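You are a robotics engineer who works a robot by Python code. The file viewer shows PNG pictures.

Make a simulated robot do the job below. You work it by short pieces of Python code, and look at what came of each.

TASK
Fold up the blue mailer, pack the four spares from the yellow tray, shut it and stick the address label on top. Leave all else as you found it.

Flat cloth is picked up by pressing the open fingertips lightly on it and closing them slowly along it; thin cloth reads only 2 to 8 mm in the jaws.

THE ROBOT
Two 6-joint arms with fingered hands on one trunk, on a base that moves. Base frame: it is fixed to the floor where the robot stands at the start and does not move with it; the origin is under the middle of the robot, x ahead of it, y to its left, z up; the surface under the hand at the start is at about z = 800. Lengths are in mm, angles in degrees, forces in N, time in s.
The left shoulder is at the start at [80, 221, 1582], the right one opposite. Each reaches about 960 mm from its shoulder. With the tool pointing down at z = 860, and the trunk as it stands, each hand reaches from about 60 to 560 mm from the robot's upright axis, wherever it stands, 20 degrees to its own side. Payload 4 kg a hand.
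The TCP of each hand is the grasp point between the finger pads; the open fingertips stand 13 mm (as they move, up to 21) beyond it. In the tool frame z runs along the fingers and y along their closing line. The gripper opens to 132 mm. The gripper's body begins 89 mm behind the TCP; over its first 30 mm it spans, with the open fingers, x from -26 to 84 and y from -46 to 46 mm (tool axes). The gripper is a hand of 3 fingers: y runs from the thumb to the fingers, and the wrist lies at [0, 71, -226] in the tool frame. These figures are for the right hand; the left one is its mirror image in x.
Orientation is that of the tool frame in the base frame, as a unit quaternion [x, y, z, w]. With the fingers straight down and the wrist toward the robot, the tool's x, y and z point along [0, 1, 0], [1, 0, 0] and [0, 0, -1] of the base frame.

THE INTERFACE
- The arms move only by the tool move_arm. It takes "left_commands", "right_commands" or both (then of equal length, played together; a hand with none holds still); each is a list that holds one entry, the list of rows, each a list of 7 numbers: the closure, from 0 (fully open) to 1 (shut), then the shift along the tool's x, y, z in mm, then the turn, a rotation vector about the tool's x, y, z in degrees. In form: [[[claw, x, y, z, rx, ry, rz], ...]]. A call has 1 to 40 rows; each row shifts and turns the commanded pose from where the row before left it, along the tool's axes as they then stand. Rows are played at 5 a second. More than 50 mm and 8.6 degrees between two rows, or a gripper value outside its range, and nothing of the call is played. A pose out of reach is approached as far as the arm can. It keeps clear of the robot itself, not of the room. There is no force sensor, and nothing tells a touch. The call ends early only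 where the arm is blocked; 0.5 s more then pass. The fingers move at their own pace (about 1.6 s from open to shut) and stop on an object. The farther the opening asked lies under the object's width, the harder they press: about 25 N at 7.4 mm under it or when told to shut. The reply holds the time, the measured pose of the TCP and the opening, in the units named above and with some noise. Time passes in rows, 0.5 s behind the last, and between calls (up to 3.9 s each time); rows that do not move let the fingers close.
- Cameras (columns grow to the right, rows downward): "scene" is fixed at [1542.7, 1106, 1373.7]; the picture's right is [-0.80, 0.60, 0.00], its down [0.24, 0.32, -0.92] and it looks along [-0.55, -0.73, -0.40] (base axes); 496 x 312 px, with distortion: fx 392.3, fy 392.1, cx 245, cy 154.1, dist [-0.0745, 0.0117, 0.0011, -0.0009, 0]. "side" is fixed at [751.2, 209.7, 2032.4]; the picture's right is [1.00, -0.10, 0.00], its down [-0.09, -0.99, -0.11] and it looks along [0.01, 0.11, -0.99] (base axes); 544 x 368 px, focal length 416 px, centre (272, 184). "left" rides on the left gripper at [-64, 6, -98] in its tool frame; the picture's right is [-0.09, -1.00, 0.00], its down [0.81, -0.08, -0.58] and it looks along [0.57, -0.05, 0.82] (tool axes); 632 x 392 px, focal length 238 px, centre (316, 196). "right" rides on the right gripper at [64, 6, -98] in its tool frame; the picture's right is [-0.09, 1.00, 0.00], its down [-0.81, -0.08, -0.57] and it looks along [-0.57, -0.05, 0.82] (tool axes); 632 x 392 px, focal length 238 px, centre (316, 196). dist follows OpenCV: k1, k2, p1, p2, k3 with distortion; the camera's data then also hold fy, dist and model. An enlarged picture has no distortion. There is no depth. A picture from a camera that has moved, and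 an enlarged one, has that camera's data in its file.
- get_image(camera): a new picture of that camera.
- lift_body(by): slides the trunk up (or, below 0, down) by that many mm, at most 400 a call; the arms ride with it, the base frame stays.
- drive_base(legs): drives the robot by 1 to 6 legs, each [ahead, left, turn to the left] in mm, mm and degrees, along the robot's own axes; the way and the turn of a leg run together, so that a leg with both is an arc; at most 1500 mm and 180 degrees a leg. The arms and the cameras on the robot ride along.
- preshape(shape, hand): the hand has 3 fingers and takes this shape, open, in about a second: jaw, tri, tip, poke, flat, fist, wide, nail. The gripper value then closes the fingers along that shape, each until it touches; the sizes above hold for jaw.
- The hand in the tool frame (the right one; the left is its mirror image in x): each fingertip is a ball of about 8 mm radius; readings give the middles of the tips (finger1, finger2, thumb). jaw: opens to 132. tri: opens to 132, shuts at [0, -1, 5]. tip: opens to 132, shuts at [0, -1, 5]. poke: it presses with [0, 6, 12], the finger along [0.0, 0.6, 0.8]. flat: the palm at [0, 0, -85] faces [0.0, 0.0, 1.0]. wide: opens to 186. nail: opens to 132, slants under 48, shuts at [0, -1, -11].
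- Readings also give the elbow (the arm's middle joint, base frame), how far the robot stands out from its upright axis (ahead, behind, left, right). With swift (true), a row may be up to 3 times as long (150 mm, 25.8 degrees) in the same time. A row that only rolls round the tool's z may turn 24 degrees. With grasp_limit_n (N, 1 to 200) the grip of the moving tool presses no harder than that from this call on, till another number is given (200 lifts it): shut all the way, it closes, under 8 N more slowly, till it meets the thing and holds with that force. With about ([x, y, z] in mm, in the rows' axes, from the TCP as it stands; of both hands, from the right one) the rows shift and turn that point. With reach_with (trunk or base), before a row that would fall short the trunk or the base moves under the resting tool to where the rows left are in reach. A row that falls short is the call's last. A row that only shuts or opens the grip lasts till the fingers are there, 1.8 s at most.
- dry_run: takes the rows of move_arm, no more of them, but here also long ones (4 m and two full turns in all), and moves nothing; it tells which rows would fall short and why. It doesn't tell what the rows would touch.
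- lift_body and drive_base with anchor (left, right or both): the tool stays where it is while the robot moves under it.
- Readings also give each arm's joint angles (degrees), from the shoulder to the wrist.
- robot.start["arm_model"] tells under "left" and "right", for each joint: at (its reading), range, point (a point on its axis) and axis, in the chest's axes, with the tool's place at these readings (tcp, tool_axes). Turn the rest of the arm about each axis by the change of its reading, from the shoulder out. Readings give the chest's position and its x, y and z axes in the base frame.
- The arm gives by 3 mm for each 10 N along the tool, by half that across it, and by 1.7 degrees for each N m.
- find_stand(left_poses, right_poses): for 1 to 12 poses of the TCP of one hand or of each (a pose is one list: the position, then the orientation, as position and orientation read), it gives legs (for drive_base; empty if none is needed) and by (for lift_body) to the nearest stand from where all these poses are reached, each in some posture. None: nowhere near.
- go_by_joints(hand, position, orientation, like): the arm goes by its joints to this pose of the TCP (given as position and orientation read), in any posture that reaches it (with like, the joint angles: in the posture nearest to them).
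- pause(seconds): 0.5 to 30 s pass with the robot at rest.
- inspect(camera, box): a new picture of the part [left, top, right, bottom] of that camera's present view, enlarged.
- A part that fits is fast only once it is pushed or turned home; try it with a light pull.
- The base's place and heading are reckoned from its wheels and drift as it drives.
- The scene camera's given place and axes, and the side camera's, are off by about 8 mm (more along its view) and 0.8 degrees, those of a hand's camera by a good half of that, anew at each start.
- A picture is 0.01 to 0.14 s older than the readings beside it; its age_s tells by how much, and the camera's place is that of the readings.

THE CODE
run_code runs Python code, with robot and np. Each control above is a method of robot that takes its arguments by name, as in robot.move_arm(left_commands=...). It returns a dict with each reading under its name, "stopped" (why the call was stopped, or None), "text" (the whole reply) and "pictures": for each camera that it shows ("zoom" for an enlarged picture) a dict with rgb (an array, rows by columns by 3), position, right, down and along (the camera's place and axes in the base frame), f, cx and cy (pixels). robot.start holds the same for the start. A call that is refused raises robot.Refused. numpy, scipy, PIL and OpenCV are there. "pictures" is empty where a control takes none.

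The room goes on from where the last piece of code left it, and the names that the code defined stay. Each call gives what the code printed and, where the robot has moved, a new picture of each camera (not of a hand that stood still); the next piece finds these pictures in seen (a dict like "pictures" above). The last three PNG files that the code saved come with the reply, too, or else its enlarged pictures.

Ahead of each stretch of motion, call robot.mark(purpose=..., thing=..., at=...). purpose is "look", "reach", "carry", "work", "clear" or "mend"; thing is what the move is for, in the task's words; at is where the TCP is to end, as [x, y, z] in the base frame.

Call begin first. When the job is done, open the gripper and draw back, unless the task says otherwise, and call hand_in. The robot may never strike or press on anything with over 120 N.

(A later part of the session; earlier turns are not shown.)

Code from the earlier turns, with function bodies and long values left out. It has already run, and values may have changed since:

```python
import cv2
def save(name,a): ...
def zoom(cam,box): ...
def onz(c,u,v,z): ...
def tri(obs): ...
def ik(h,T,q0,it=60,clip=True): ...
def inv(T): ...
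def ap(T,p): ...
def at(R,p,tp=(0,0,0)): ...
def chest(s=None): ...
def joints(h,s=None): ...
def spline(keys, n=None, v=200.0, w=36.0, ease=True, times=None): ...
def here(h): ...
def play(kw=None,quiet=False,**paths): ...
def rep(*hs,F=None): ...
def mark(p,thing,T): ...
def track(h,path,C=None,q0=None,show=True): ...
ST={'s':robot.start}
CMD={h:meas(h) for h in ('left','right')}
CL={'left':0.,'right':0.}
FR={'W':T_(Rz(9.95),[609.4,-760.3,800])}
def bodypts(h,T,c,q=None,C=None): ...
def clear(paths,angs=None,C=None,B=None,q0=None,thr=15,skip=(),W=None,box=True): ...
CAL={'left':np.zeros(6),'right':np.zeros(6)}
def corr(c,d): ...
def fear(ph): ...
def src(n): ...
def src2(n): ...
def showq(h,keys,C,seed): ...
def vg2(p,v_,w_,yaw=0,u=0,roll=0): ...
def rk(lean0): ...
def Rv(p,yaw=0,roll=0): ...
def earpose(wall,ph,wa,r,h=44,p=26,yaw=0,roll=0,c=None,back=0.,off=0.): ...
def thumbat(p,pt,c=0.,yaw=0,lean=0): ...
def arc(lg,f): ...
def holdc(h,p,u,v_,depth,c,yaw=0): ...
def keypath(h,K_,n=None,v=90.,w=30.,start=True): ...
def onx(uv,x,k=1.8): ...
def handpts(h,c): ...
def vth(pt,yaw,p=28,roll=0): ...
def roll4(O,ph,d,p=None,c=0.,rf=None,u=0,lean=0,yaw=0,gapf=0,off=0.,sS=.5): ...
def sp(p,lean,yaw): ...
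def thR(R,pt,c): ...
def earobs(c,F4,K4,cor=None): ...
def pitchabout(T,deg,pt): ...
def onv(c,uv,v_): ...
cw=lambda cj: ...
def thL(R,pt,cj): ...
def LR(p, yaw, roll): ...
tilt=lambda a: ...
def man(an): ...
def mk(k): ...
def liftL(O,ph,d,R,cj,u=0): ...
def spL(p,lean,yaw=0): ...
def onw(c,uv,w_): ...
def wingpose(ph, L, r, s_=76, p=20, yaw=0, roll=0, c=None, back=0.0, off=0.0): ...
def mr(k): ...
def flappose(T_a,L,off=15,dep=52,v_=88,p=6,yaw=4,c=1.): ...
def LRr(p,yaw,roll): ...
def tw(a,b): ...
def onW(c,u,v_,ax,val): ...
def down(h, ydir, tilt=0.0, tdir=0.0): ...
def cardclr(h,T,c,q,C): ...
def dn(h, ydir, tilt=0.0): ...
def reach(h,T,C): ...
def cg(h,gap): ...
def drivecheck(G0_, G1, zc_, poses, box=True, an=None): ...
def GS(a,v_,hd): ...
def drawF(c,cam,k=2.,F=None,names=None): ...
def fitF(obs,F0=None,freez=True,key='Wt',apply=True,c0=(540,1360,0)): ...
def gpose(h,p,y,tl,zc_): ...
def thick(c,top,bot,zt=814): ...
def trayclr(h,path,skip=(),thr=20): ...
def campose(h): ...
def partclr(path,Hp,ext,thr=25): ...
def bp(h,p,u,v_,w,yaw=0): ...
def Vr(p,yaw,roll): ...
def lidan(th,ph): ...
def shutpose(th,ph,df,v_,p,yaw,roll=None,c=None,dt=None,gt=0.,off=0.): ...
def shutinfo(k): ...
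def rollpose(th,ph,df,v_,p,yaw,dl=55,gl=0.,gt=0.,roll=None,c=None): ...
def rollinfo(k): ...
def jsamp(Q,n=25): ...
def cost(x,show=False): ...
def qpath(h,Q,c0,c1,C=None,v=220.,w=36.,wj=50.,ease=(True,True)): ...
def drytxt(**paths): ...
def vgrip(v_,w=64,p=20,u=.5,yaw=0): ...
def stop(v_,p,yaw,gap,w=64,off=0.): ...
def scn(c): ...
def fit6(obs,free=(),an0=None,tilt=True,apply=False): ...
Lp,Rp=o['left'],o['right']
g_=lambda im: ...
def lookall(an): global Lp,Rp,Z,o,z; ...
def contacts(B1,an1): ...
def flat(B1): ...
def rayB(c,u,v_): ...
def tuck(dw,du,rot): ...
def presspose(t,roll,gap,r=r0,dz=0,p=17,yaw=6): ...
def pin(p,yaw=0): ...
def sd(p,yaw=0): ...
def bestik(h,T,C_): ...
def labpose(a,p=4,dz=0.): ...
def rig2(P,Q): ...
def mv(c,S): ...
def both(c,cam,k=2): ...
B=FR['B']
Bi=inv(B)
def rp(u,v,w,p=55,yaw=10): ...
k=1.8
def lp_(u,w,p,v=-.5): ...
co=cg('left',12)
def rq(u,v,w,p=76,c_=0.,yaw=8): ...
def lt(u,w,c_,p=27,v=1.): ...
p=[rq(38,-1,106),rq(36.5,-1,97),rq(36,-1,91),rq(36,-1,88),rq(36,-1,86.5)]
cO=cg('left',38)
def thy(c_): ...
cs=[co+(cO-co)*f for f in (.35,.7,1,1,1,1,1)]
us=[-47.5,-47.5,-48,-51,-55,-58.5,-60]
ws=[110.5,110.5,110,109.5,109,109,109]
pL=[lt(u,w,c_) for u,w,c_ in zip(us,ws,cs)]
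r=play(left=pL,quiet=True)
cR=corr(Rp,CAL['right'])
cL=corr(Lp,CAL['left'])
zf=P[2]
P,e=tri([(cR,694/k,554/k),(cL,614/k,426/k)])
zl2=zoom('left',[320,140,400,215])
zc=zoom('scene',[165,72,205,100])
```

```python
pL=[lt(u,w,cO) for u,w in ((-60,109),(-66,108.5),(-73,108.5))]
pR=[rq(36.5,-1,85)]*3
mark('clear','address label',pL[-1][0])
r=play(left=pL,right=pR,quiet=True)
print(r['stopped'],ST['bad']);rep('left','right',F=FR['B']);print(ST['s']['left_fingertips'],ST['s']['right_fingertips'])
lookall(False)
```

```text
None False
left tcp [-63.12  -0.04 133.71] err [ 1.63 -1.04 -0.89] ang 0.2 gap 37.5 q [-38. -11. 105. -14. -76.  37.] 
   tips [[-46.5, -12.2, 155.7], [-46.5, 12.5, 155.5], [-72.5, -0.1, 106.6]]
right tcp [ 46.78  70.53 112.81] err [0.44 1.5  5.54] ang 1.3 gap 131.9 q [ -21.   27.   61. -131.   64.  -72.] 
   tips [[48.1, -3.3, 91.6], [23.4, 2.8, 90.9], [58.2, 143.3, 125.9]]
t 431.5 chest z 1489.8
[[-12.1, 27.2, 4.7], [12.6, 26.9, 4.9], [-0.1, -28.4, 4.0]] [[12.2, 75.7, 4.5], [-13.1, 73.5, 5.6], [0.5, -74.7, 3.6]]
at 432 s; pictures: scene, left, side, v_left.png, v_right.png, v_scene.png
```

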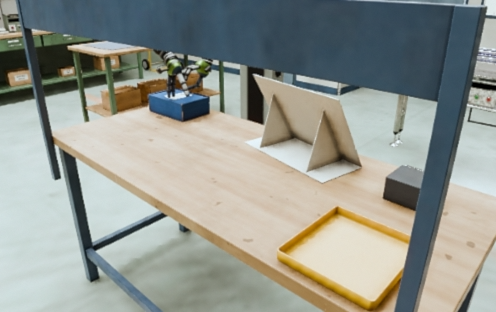

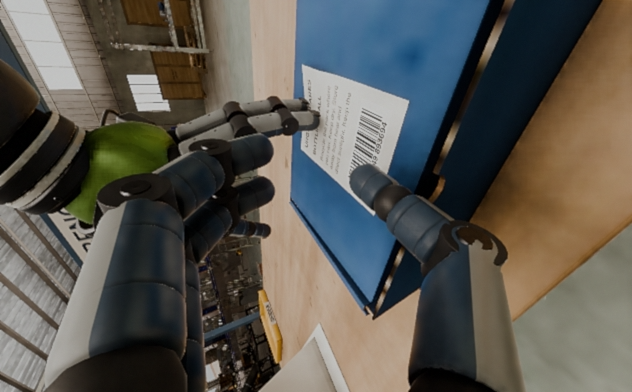

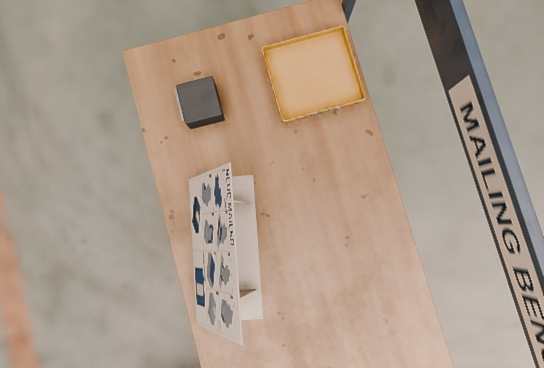

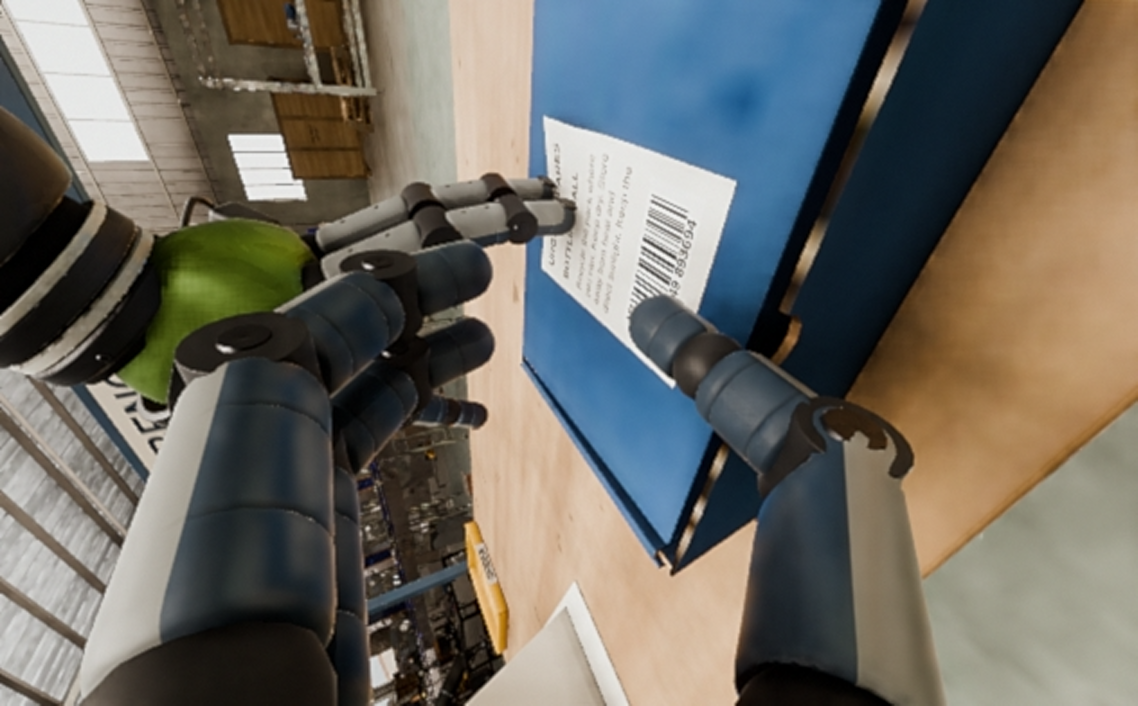

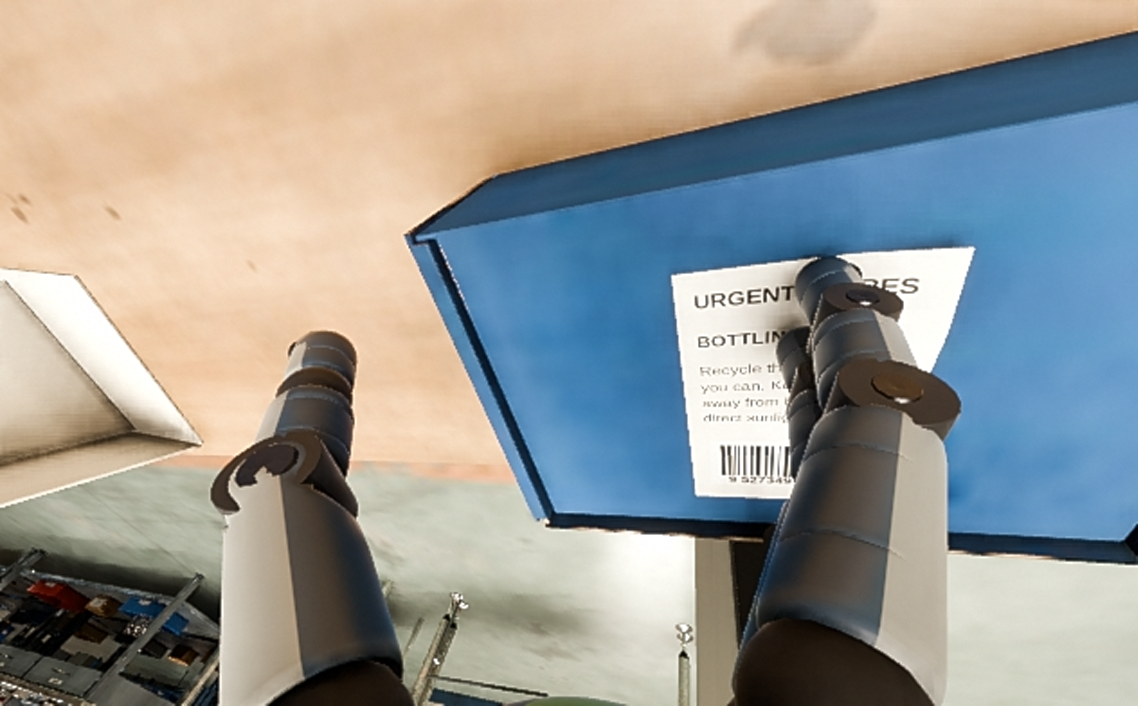

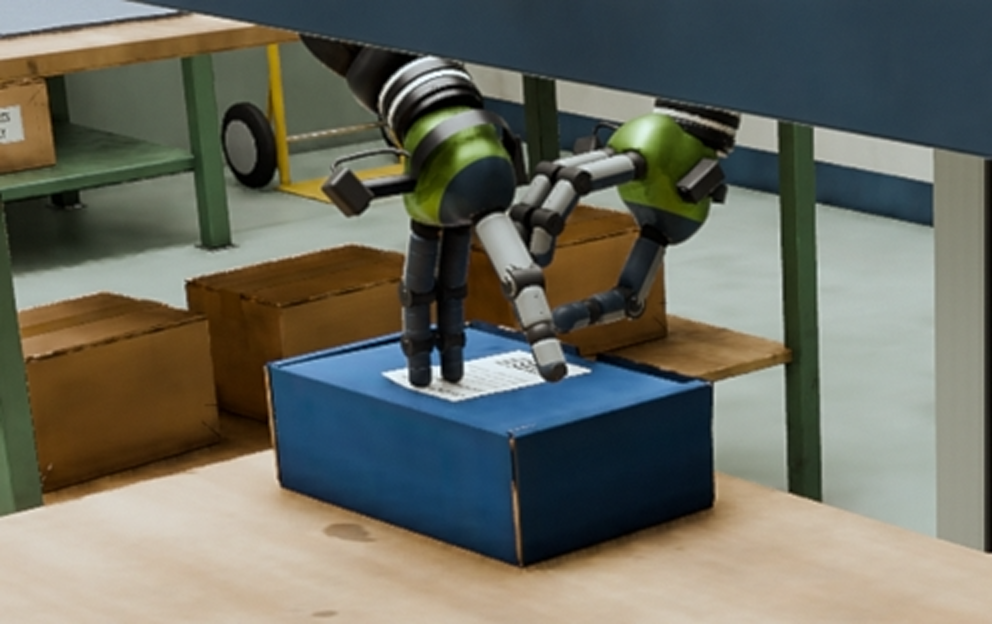

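```python
cR=corr(Rp,CAL['right']);cL=corr(Lp,CAL['left']);z0=B[2,3]
for n,a_,b_ in (('fr',(975,247),(545,116)),('fl',(670,275),(543,268)),('nl',(696,495),(672,387))):
    P,e=tri([(cR,a_[0]/k,a_[1]/k),(cL,b_[0]/k,b_[1]/k)]);print(n,ap(Bi,P).round(1),e)
print('nr',ap(Bi,onz(cL,736/k,181/k,z0+81.5)).round(1),'nl',ap(Bi,onz(cL,672/k,387/k,z0+81.5)).round(1),ap(Bi,onz(cR,696/k,495/k,z0+81.5)).round(1))
P,e=tri([(cR,554/k,514/k),(cL,668/k,543/k)]);print('lidFL',ap(Bi,P).round(1),e)
print('K edge',[ap(Bi,onz(cR,u/k,v/k,z0+83)).round(1) for u,v in((440,232),(1137,101))])
def wc(u): return 90.8+(u-36)*0.018
def dabs(spots,start,yaw=3,depth=4.5):
    p=[];u0,v0=start
    for u,v in spots:
        p+=[rq(u0,v0,wc(u0)+3.5,yaw=yaw),rq(u0+(u-u0)*.45,v0+(v-v0)*.45,wc(u0)+10,yaw=yaw),rq(u,v,wc(u)+8,yaw=yaw),rq(u,v,wc(u)+1,yaw=yaw),rq(u,v,wc(u)-depth,yaw=yaw),rq(u,v,wc(u)-depth,yaw=yaw)]
        u0,v0=u,v
    return p
A_,B_,C__=33.5,-19,-47
spots=[(A_,-12),(A_,-32),(B_,-32),(C__,-32),(C__,-12),(B_,-12),(B_,13),(C__,13),(C__,33.5),(B_,33.5),(A_,33.5),(A_,13)]
pR=dabs(spots,(36.5,-1));track('right',pR)
gL=(B@at(pin(24),(-150,40,150),[0,-27,4.5]),cO)
pL=spline([here('left'),lt(-105,118,cO,26,8),gL],n=7)
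clear(dict(left=pL+[gL]*(len(pR)-7),right=pR),thr=45)
```

```text
fr [ 51.9 -36.9  87.8] [1.6, 1.6]
fl [52.9 38.5 84.3] [1.3, 1.3]
nl [-58.5  38.9  80.7] [0.9, 0.9]
nr [-60.  -38.2  81.5] nl [-59.3  37.   81.5] [-58.4  39.6  81.5]
lidFL [-80.6 113.9  79.1] [1.3, 1.3]
K edge [array([ 77.2, 112.6,  83. ]), array([ 78.5, -58.4,  83. ])]
right n 72 max err 0.0 qmin [ -28.   12.   53. -132.   63.  -79.] qmax [ -17.   31.   83. -127.   73.  -67.] end [ -22.   29.   56. -127.   65.  -78.] maxstep 9
left n 72 max err 0.0 qmin [-42. -25. 106. -17. -76.  37.] qmax [-37. -12. 121. -14. -75.  41.] end [-41. -25. 121. -17. -76.  41.] maxstep 3
right n 72 max err 0.0 qmin [ -28.   12.   53. -132.   63.  -79.] qmax [ -17.   31.   83. -127.   73.  -67.] end [ -22.   29.   56. -127.   65.  -78.] maxstep 9
  near: l fing-F 17@0; l tip-F 20@0; l fing-L 21@0; l tip-L 21@0; l fing-T 21@0; l tip-T 21@0; r fing-F 17@22; r tip-F 16@22; r fing-FEl 39@28; r tip-FEl 34@28; r fing-Il 34@28; r tip-Il 29@22; r fing-K 28@4; r tip-K 26@0; r fing-KEl 41@4; r tip-KEl 36@4; r fing-L 2@22; r tip-L -4@22; r fing-Ol 33@28; r tip-Ol 28@28; r fing-Sl 33@28; r tip-Sl 28@28; r fing-T 13@22; r tip-T 11@22; r fing-Wl 37@22; r tip-Wl 32@22
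at 432 s; pictures: none, as the robot has not moved
```

```python
def wc(u): return 90.8+(u-36)*0.022
A_,B_,C__=35.5,-16,-43.5
V1,V2,V3,V4=-34,-13.5,11.5,32
pR=dabs([(A_,V2),(A_,V1)],(36.5,-1))
pR[0]=rq(36.5,-1,wc(36)+3.5,yaw=8);pR[1]=rq(36,-6.5,wc(36)+10,yaw=6);pR[2]=rq(A_,V2,wc(A_)+8,yaw=4)
mark('work','address label',pR[-1][0])
r=play(left=pL+[gL]*(len(pR)-7),right=pR,quiet=True)
print(r['stopped'],ST['bad']);rep('left','right',F=FR['B'])
lookall(False)
```

```text
None False
left tcp [-141.84   39.6   175.41] err [ 1.29 -0.4  -1.09] ang 0.3 gap 37.5 q [-42. -25. 122. -17. -77.  41.] 
   tips [[-126.4, 27.4, 198.2], [-126.3, 52.1, 198.0], [-149.8, 39.6, 147.9]]
right tcp [ 40.84  37.52 112.91] err [1.64 0.9  4.35] ang 0.9 gap 132.0 q [ -17.   25.   64. -129.   71.  -77.] 
   tips [[48.9, -35.8, 91.4], [24.9, -32.5, 91.5], [45.5, 110.9, 126.4]]
t 434.4 chest z 1489.8
at 434 s; pictures: scene, right, left, side, v_left.png, v_right.png, v_scene.png
```

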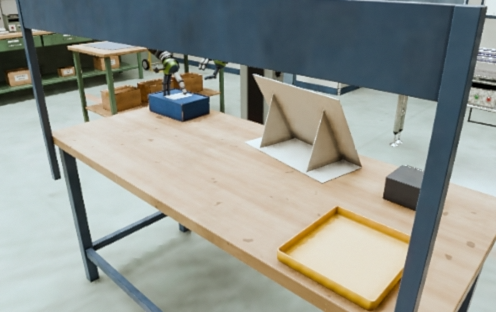

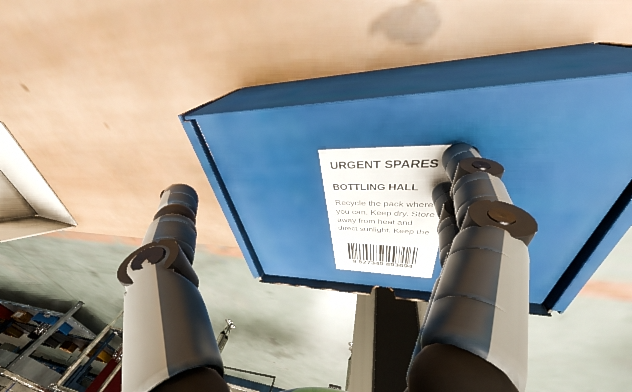

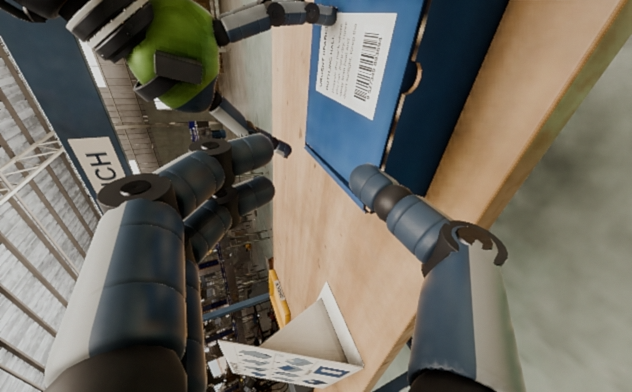

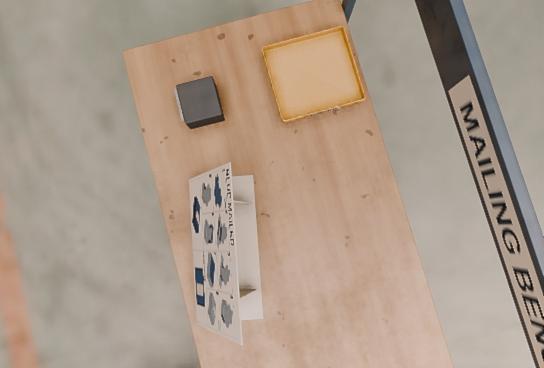

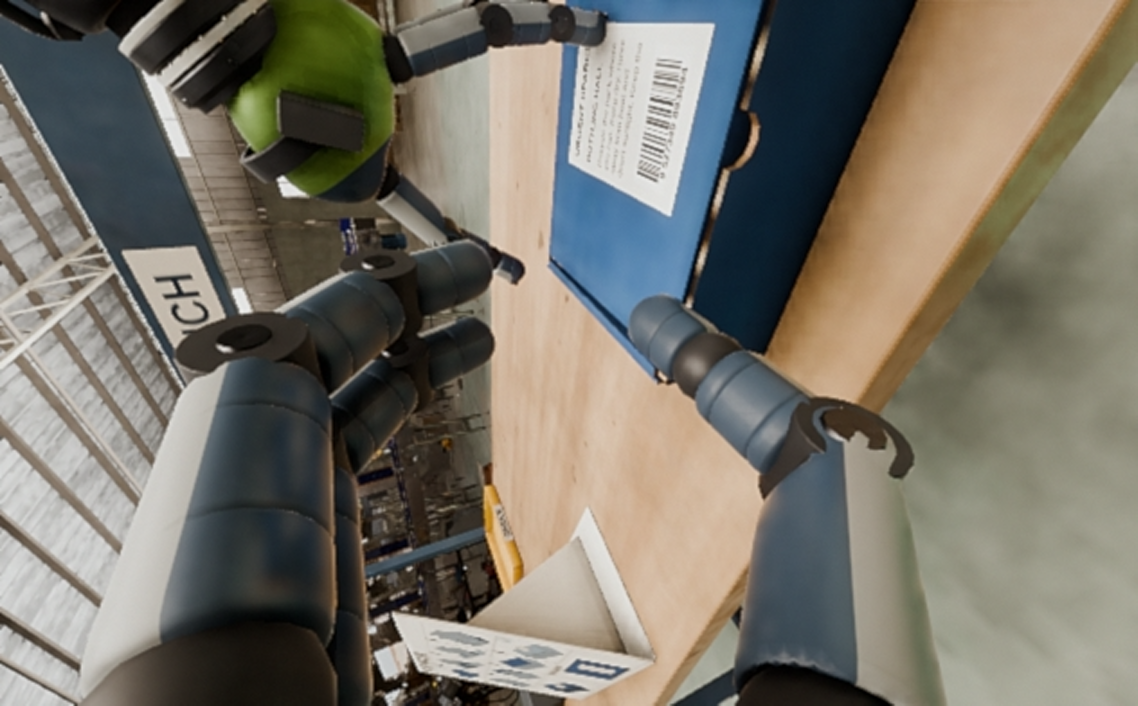

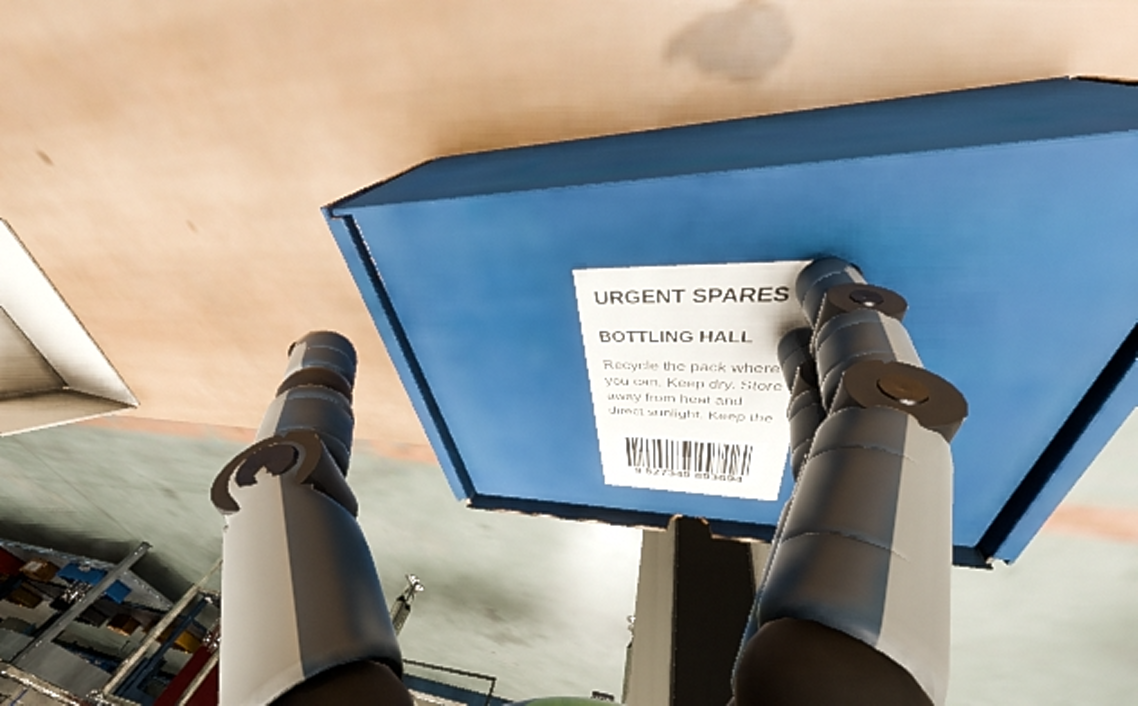

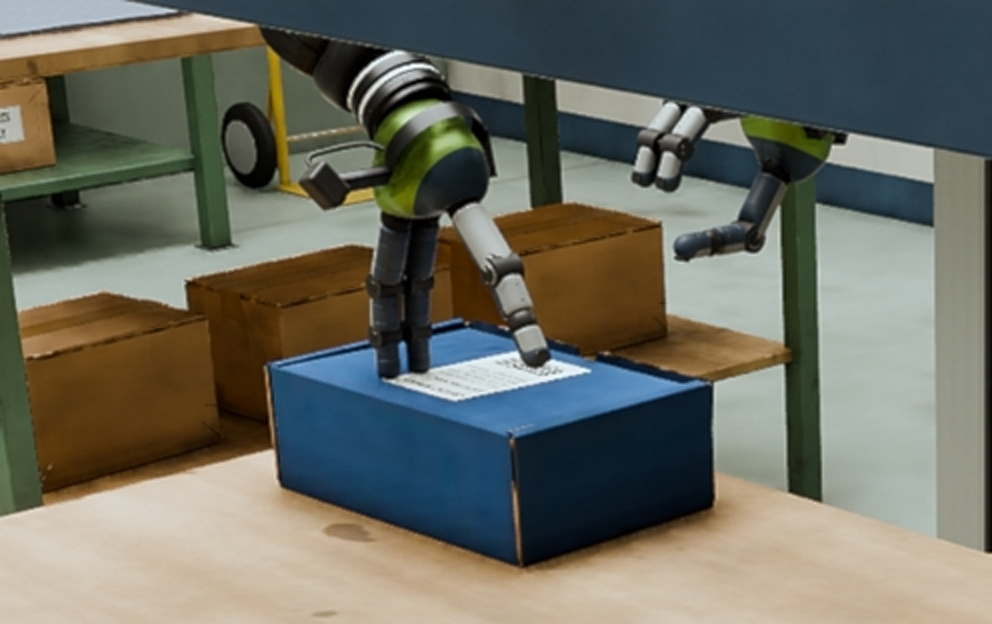

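```python
pR=dabs([(B_,-32.5),(C__,-32.5)],(A_,V1))
mark('work','address label',pR[-1][0])
r=play(right=pR,quiet=True)
print(r['stopped'],ST['bad']);rep('right',F=FR['B']);print(ST['s']['right_fingertips'])
lookall(False)
```

```text
None False
right tcp [-40.94  38.88 110.01] err [-1.14  0.76  3.19] ang 0.8 gap 131.3 q [ -21.   12.   82. -131.   72.  -71.] 
   tips [[-33.0, -32.5, 88.3], [-56.8, -31.0, 88.2], [-36.3, 112.2, 123.9]]
t 437.0 chest z 1489.9
[[11.8, 73.9, 4.7], [-12.0, 73.8, 4.7], [0.5, -74.7, 3.6]]
at 437 s; pictures: scene, right, side, v_left.png, v_right.png, v_scene.png
```

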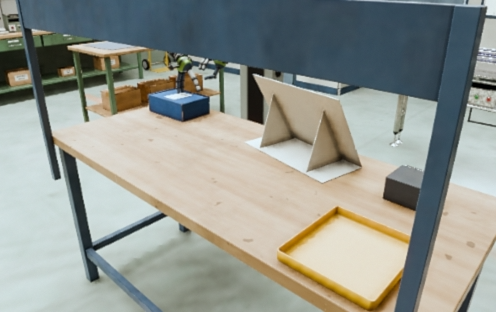

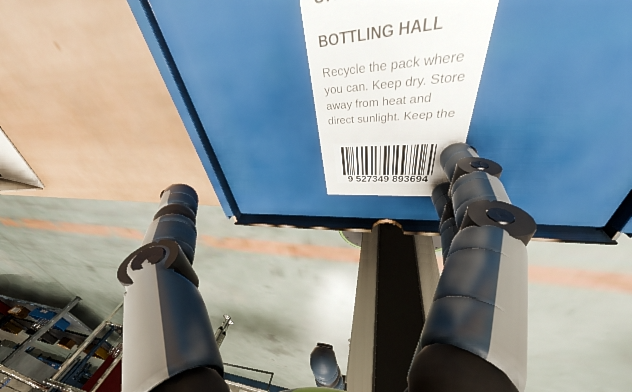

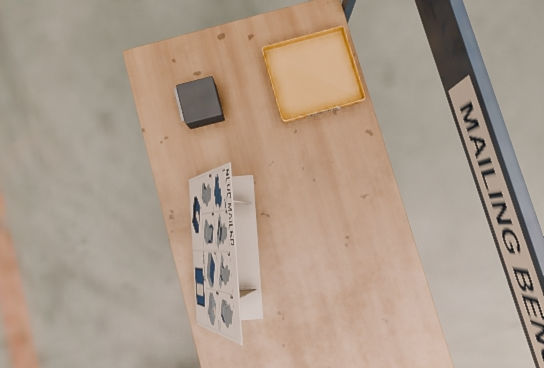

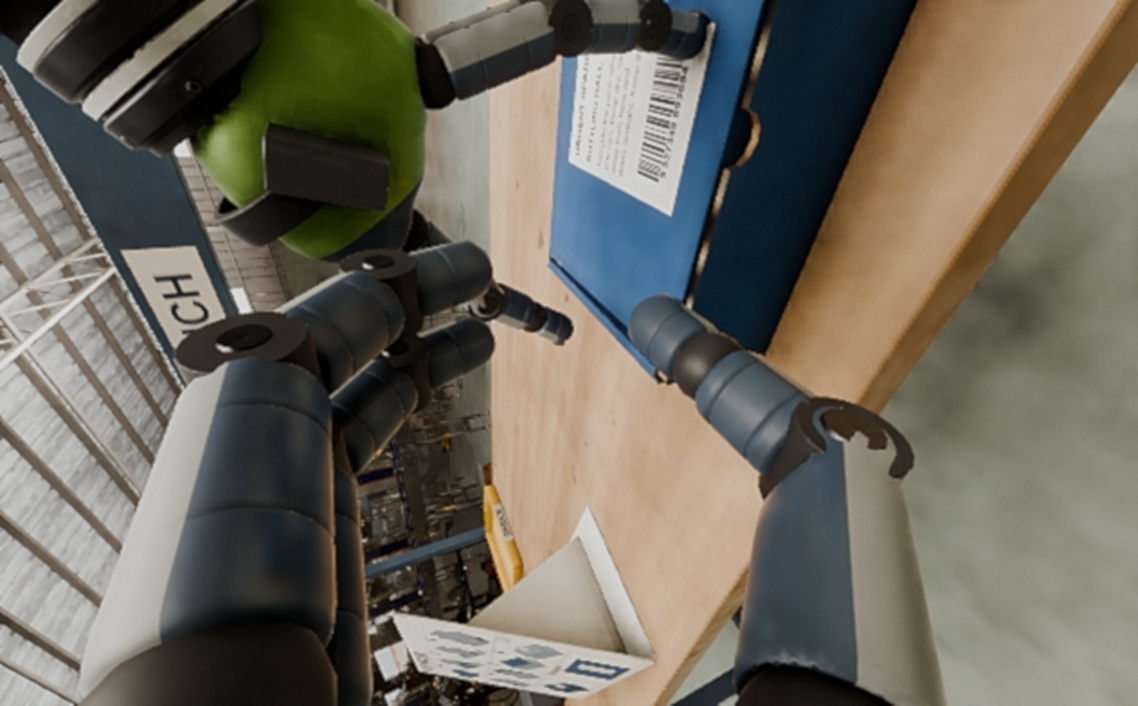

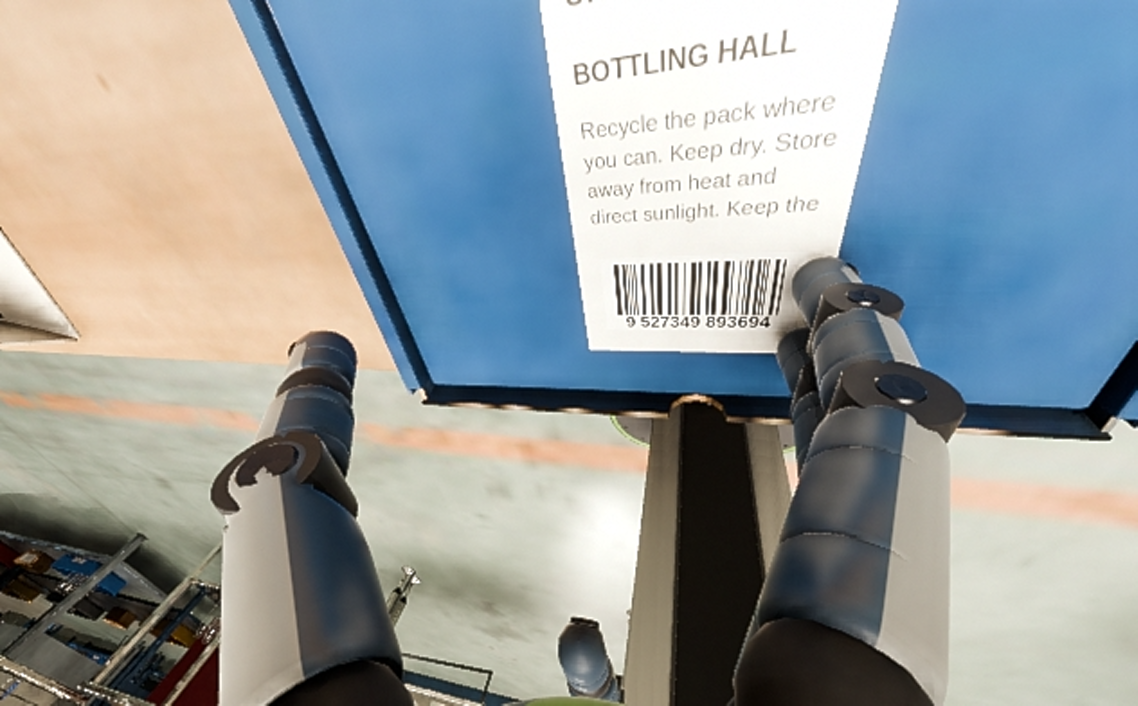

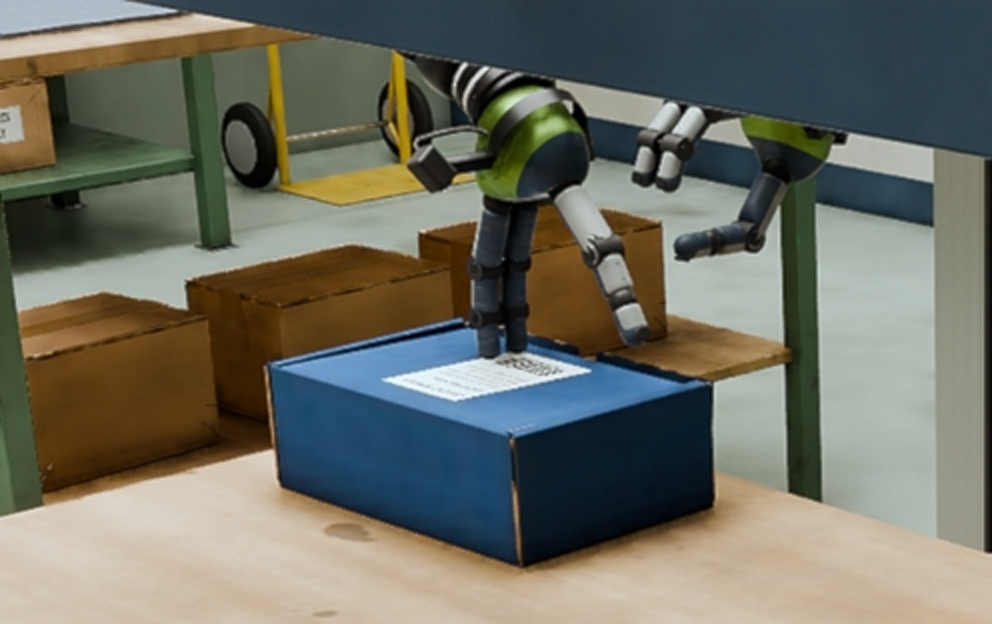

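```python
def wc(u): return 90.8+(u-36)*0.028
pR=dabs([(C__,V2),(B_,V2),(B_,V3),(C__,V3),(C__,V4),(B_,V4)],(C__,-32.5))
C=chest();PL,_=bodypts('left',CMD['left'],CL['left'],joints('left'),C);q=joints('right');dm=1e9
for T,c_ in pR:
    q,e=ik('right',inv(C)@T,q);P,N=bodypts('right',T,c_,q,C);d=np.linalg.norm(P[:,None,:3]-PL[None,:,:3],axis=2)-P[:,None,3]-PL[None,:,3];dm=min(dm,d.min())
print('hands apart',round(dm))
assert dm>15
mark('work','address label',pR[-1][0])
r=play(right=pR,quiet=True)
print(r['stopped'],ST['bad']);rep('right',F=FR['B']);print(ST['s']['right_fingertips'])
lookall(False)
```

```text
hands apart 51
None False
right tcp [-13.5  103.78 111.31] err [-1.2   1.16  4.2 ] ang 0.6 gap 131.2 q [ -26.   20.   70. -131.   65.  -70.] 
   tips [[-5.6, 32.5, 89.5], [-29.4, 33.9, 89.3], [-8.9, 177.1, 125.4]]
t 444.4 chest z 1489.9
[[11.8, 73.9, 4.7], [-12.0, 73.8, 4.7], [0.5, -74.7, 3.6]]
at 444 s; pictures: scene, right, side, v_left.png, v_right.png, v_scene.png
```

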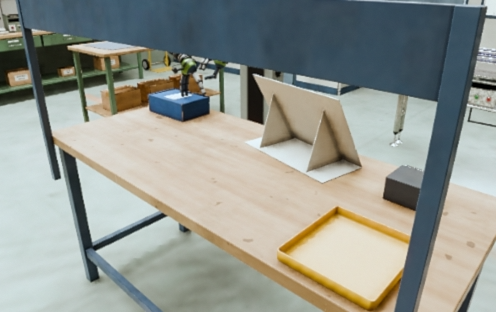

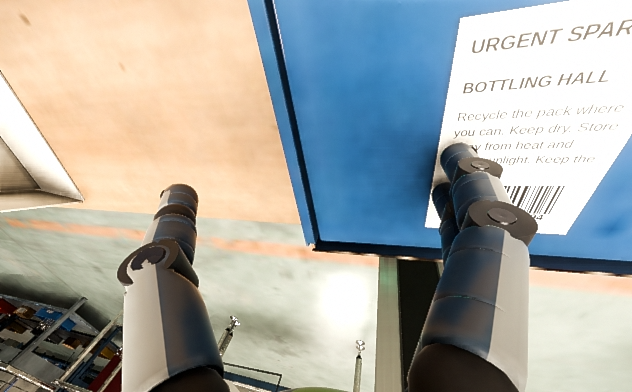

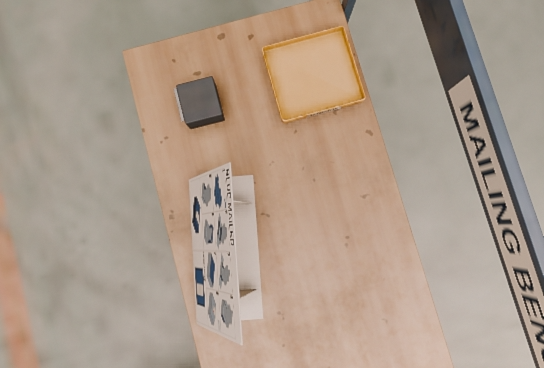

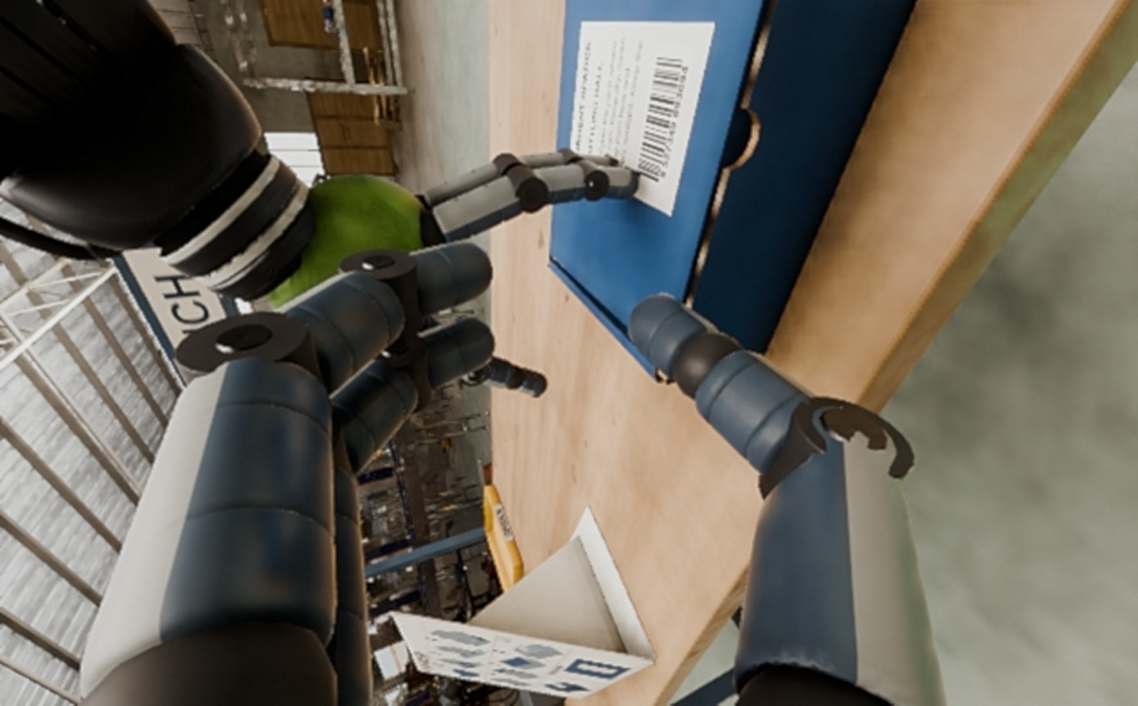

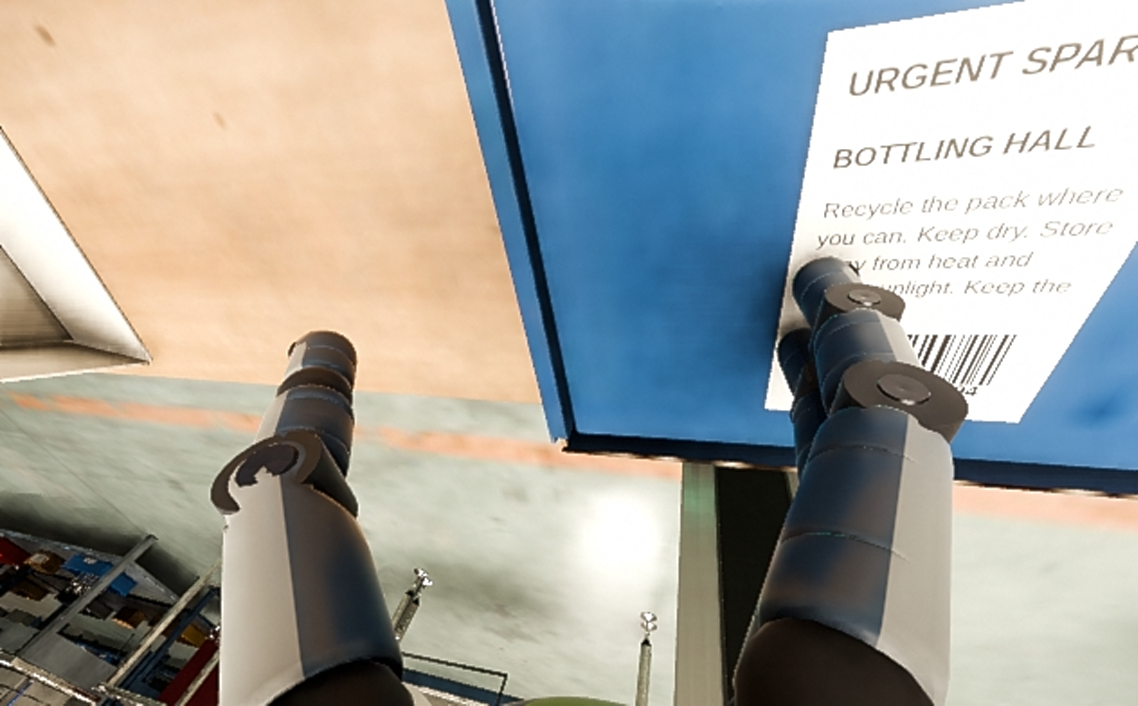

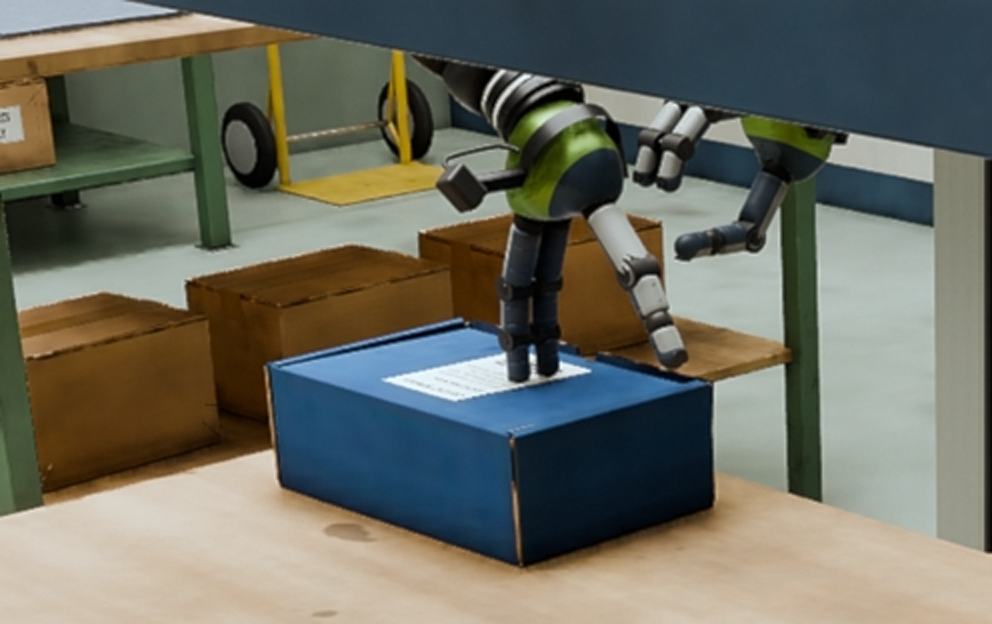

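```python
pR=dabs([(A_,V4),(A_,V3)],(B_,V4))
mark('work','address label',pR[-1][0])
r=play(right=pR,quiet=True)
print(r['stopped'],ST['bad']);rep('right',F=FR['B']);print(ST['s']['right_fingertips'])
zL0=zoom('left',[300,0,440,130]);save('v_l.png',cv2.resize(zL0['rgb'],None,fx=2,fy=2,interpolation=cv2.INTER_CUBIC))
zc0=zoom('scene',[148,75,212,115]);save('v_c.png',cv2.resize(zc0['rgb'],None,fx=2,fy=2,interpolation=cv2.INTER_CUBIC))
```

```text
None False
right tcp [ 40.29  82.9  112.81] err [1.09 0.78 4.26] ang 0.7 gap 131.6 q [ -22.   28.   59. -129.   66.  -76.] 
   tips [[48.3, 11.6, 91.1], [24.6, 13.0, 91.0], [44.8, 156.2, 126.7]]
t 447.0 chest z 1490.5
[[11.8, 73.9, 4.7], [-12.0, 73.8, 4.7], [0.5, -74.7, 3.6]]
at 447 s; pictures: scene, right, side, v_l.png, v_c.png
```

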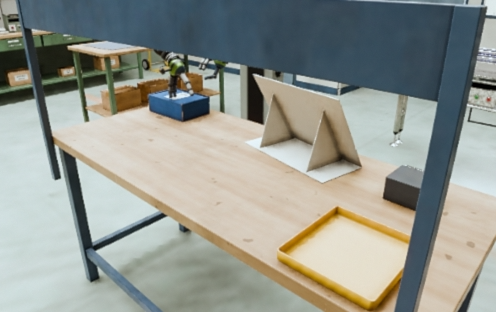

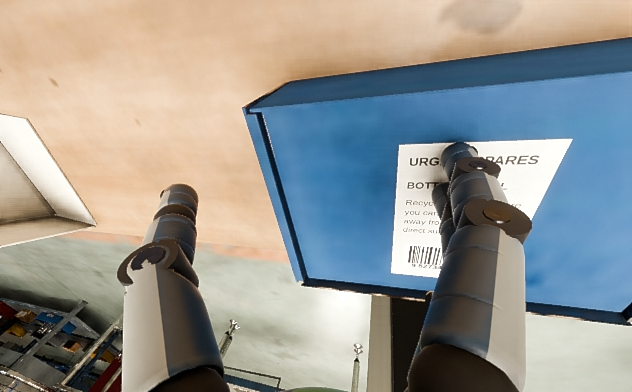

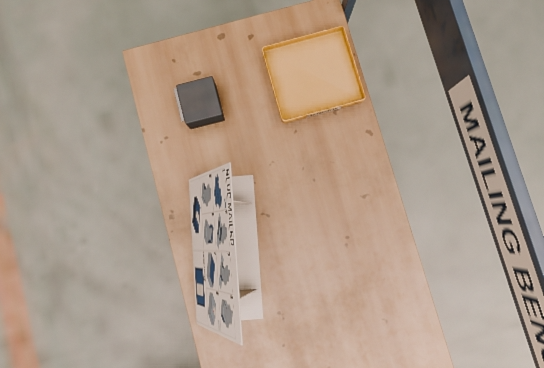

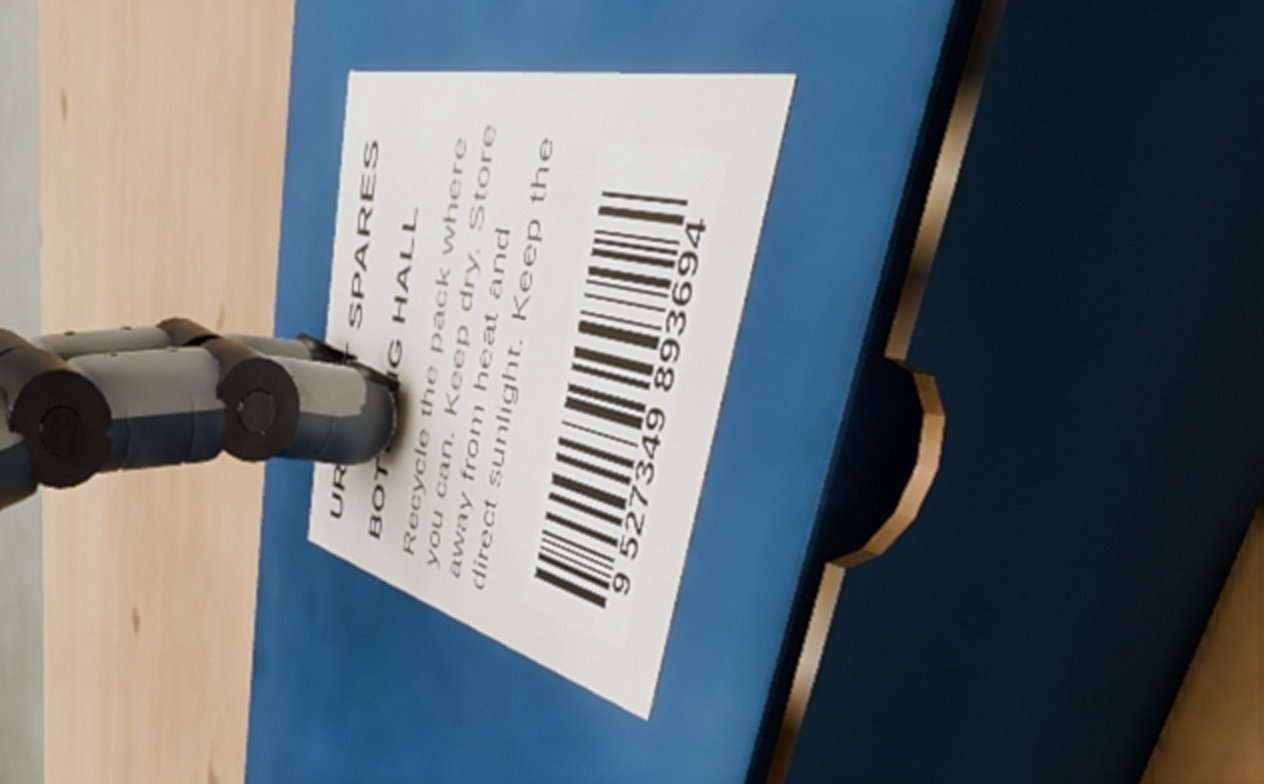

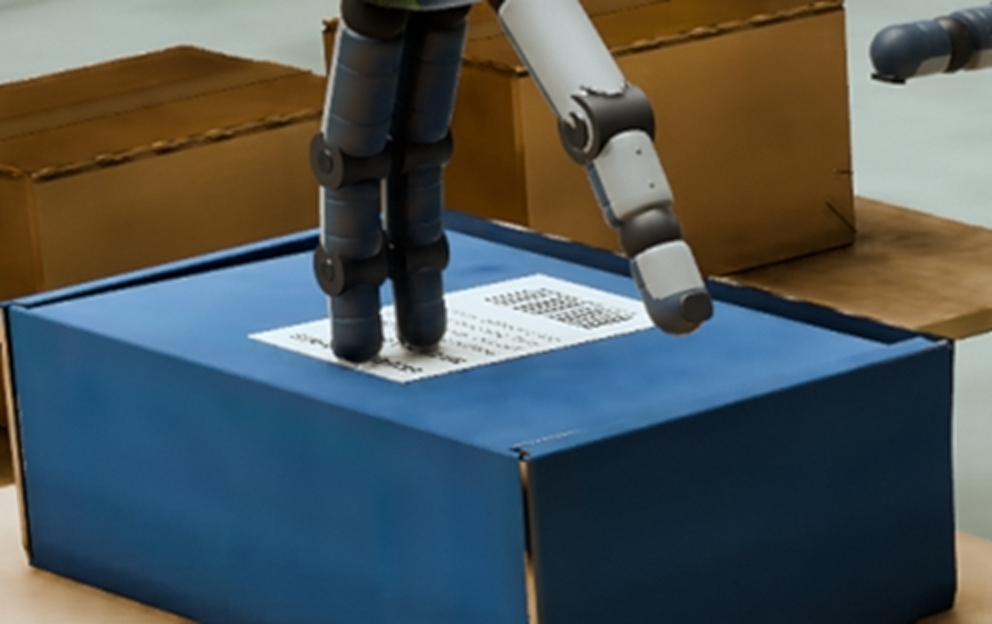

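```python
pR=[rq(A_,V3,88.5,yaw=3),rq(A_,V3+2,89.3,yaw=3),rq(A_,V3+6,89.3,yaw=3),rq(A_,V3+10,89.3,yaw=3),rq(A_,V3+12,89.3,yaw=3)]
mark('work','address label',pR[-1][0])
r=play(right=pR,quiet=True)
print(r['stopped'],ST['bad']);rep('right',F=FR['B']);print(ST['s']['right_fingertips'])
zL1=zoom('left',[300,0,440,130]);save('v_l.png',cv2.resize(zL1['rgb'],None,fx=2,fy=2,interpolation=cv2.INTER_CUBIC))
zc1=zoom('scene',[148,75,212,115]);save('v_c.png',cv2.resize(zc1['rgb'],None,fx=2,fy=2,interpolation=cv2.INTER_CUBIC))
```

```text
None False
right tcp [ 39.67  94.02 113.91] err [ 0.47 -0.1   2.34] ang 0.5 gap 131.5 q [ -23.   29.   57. -129.   65.  -76.] 
   tips [[47.2, 21.8, 91.0], [23.8, 24.2, 92.0], [44.3, 167.3, 128.0]]
t 448.5 chest z 1490.2
[[11.5, 75.1, 5.5], [-12.0, 73.8, 4.7], [0.5, -74.7, 3.6]]
at 449 s; pictures: scene, right, side, v_l.png, v_c.png
```

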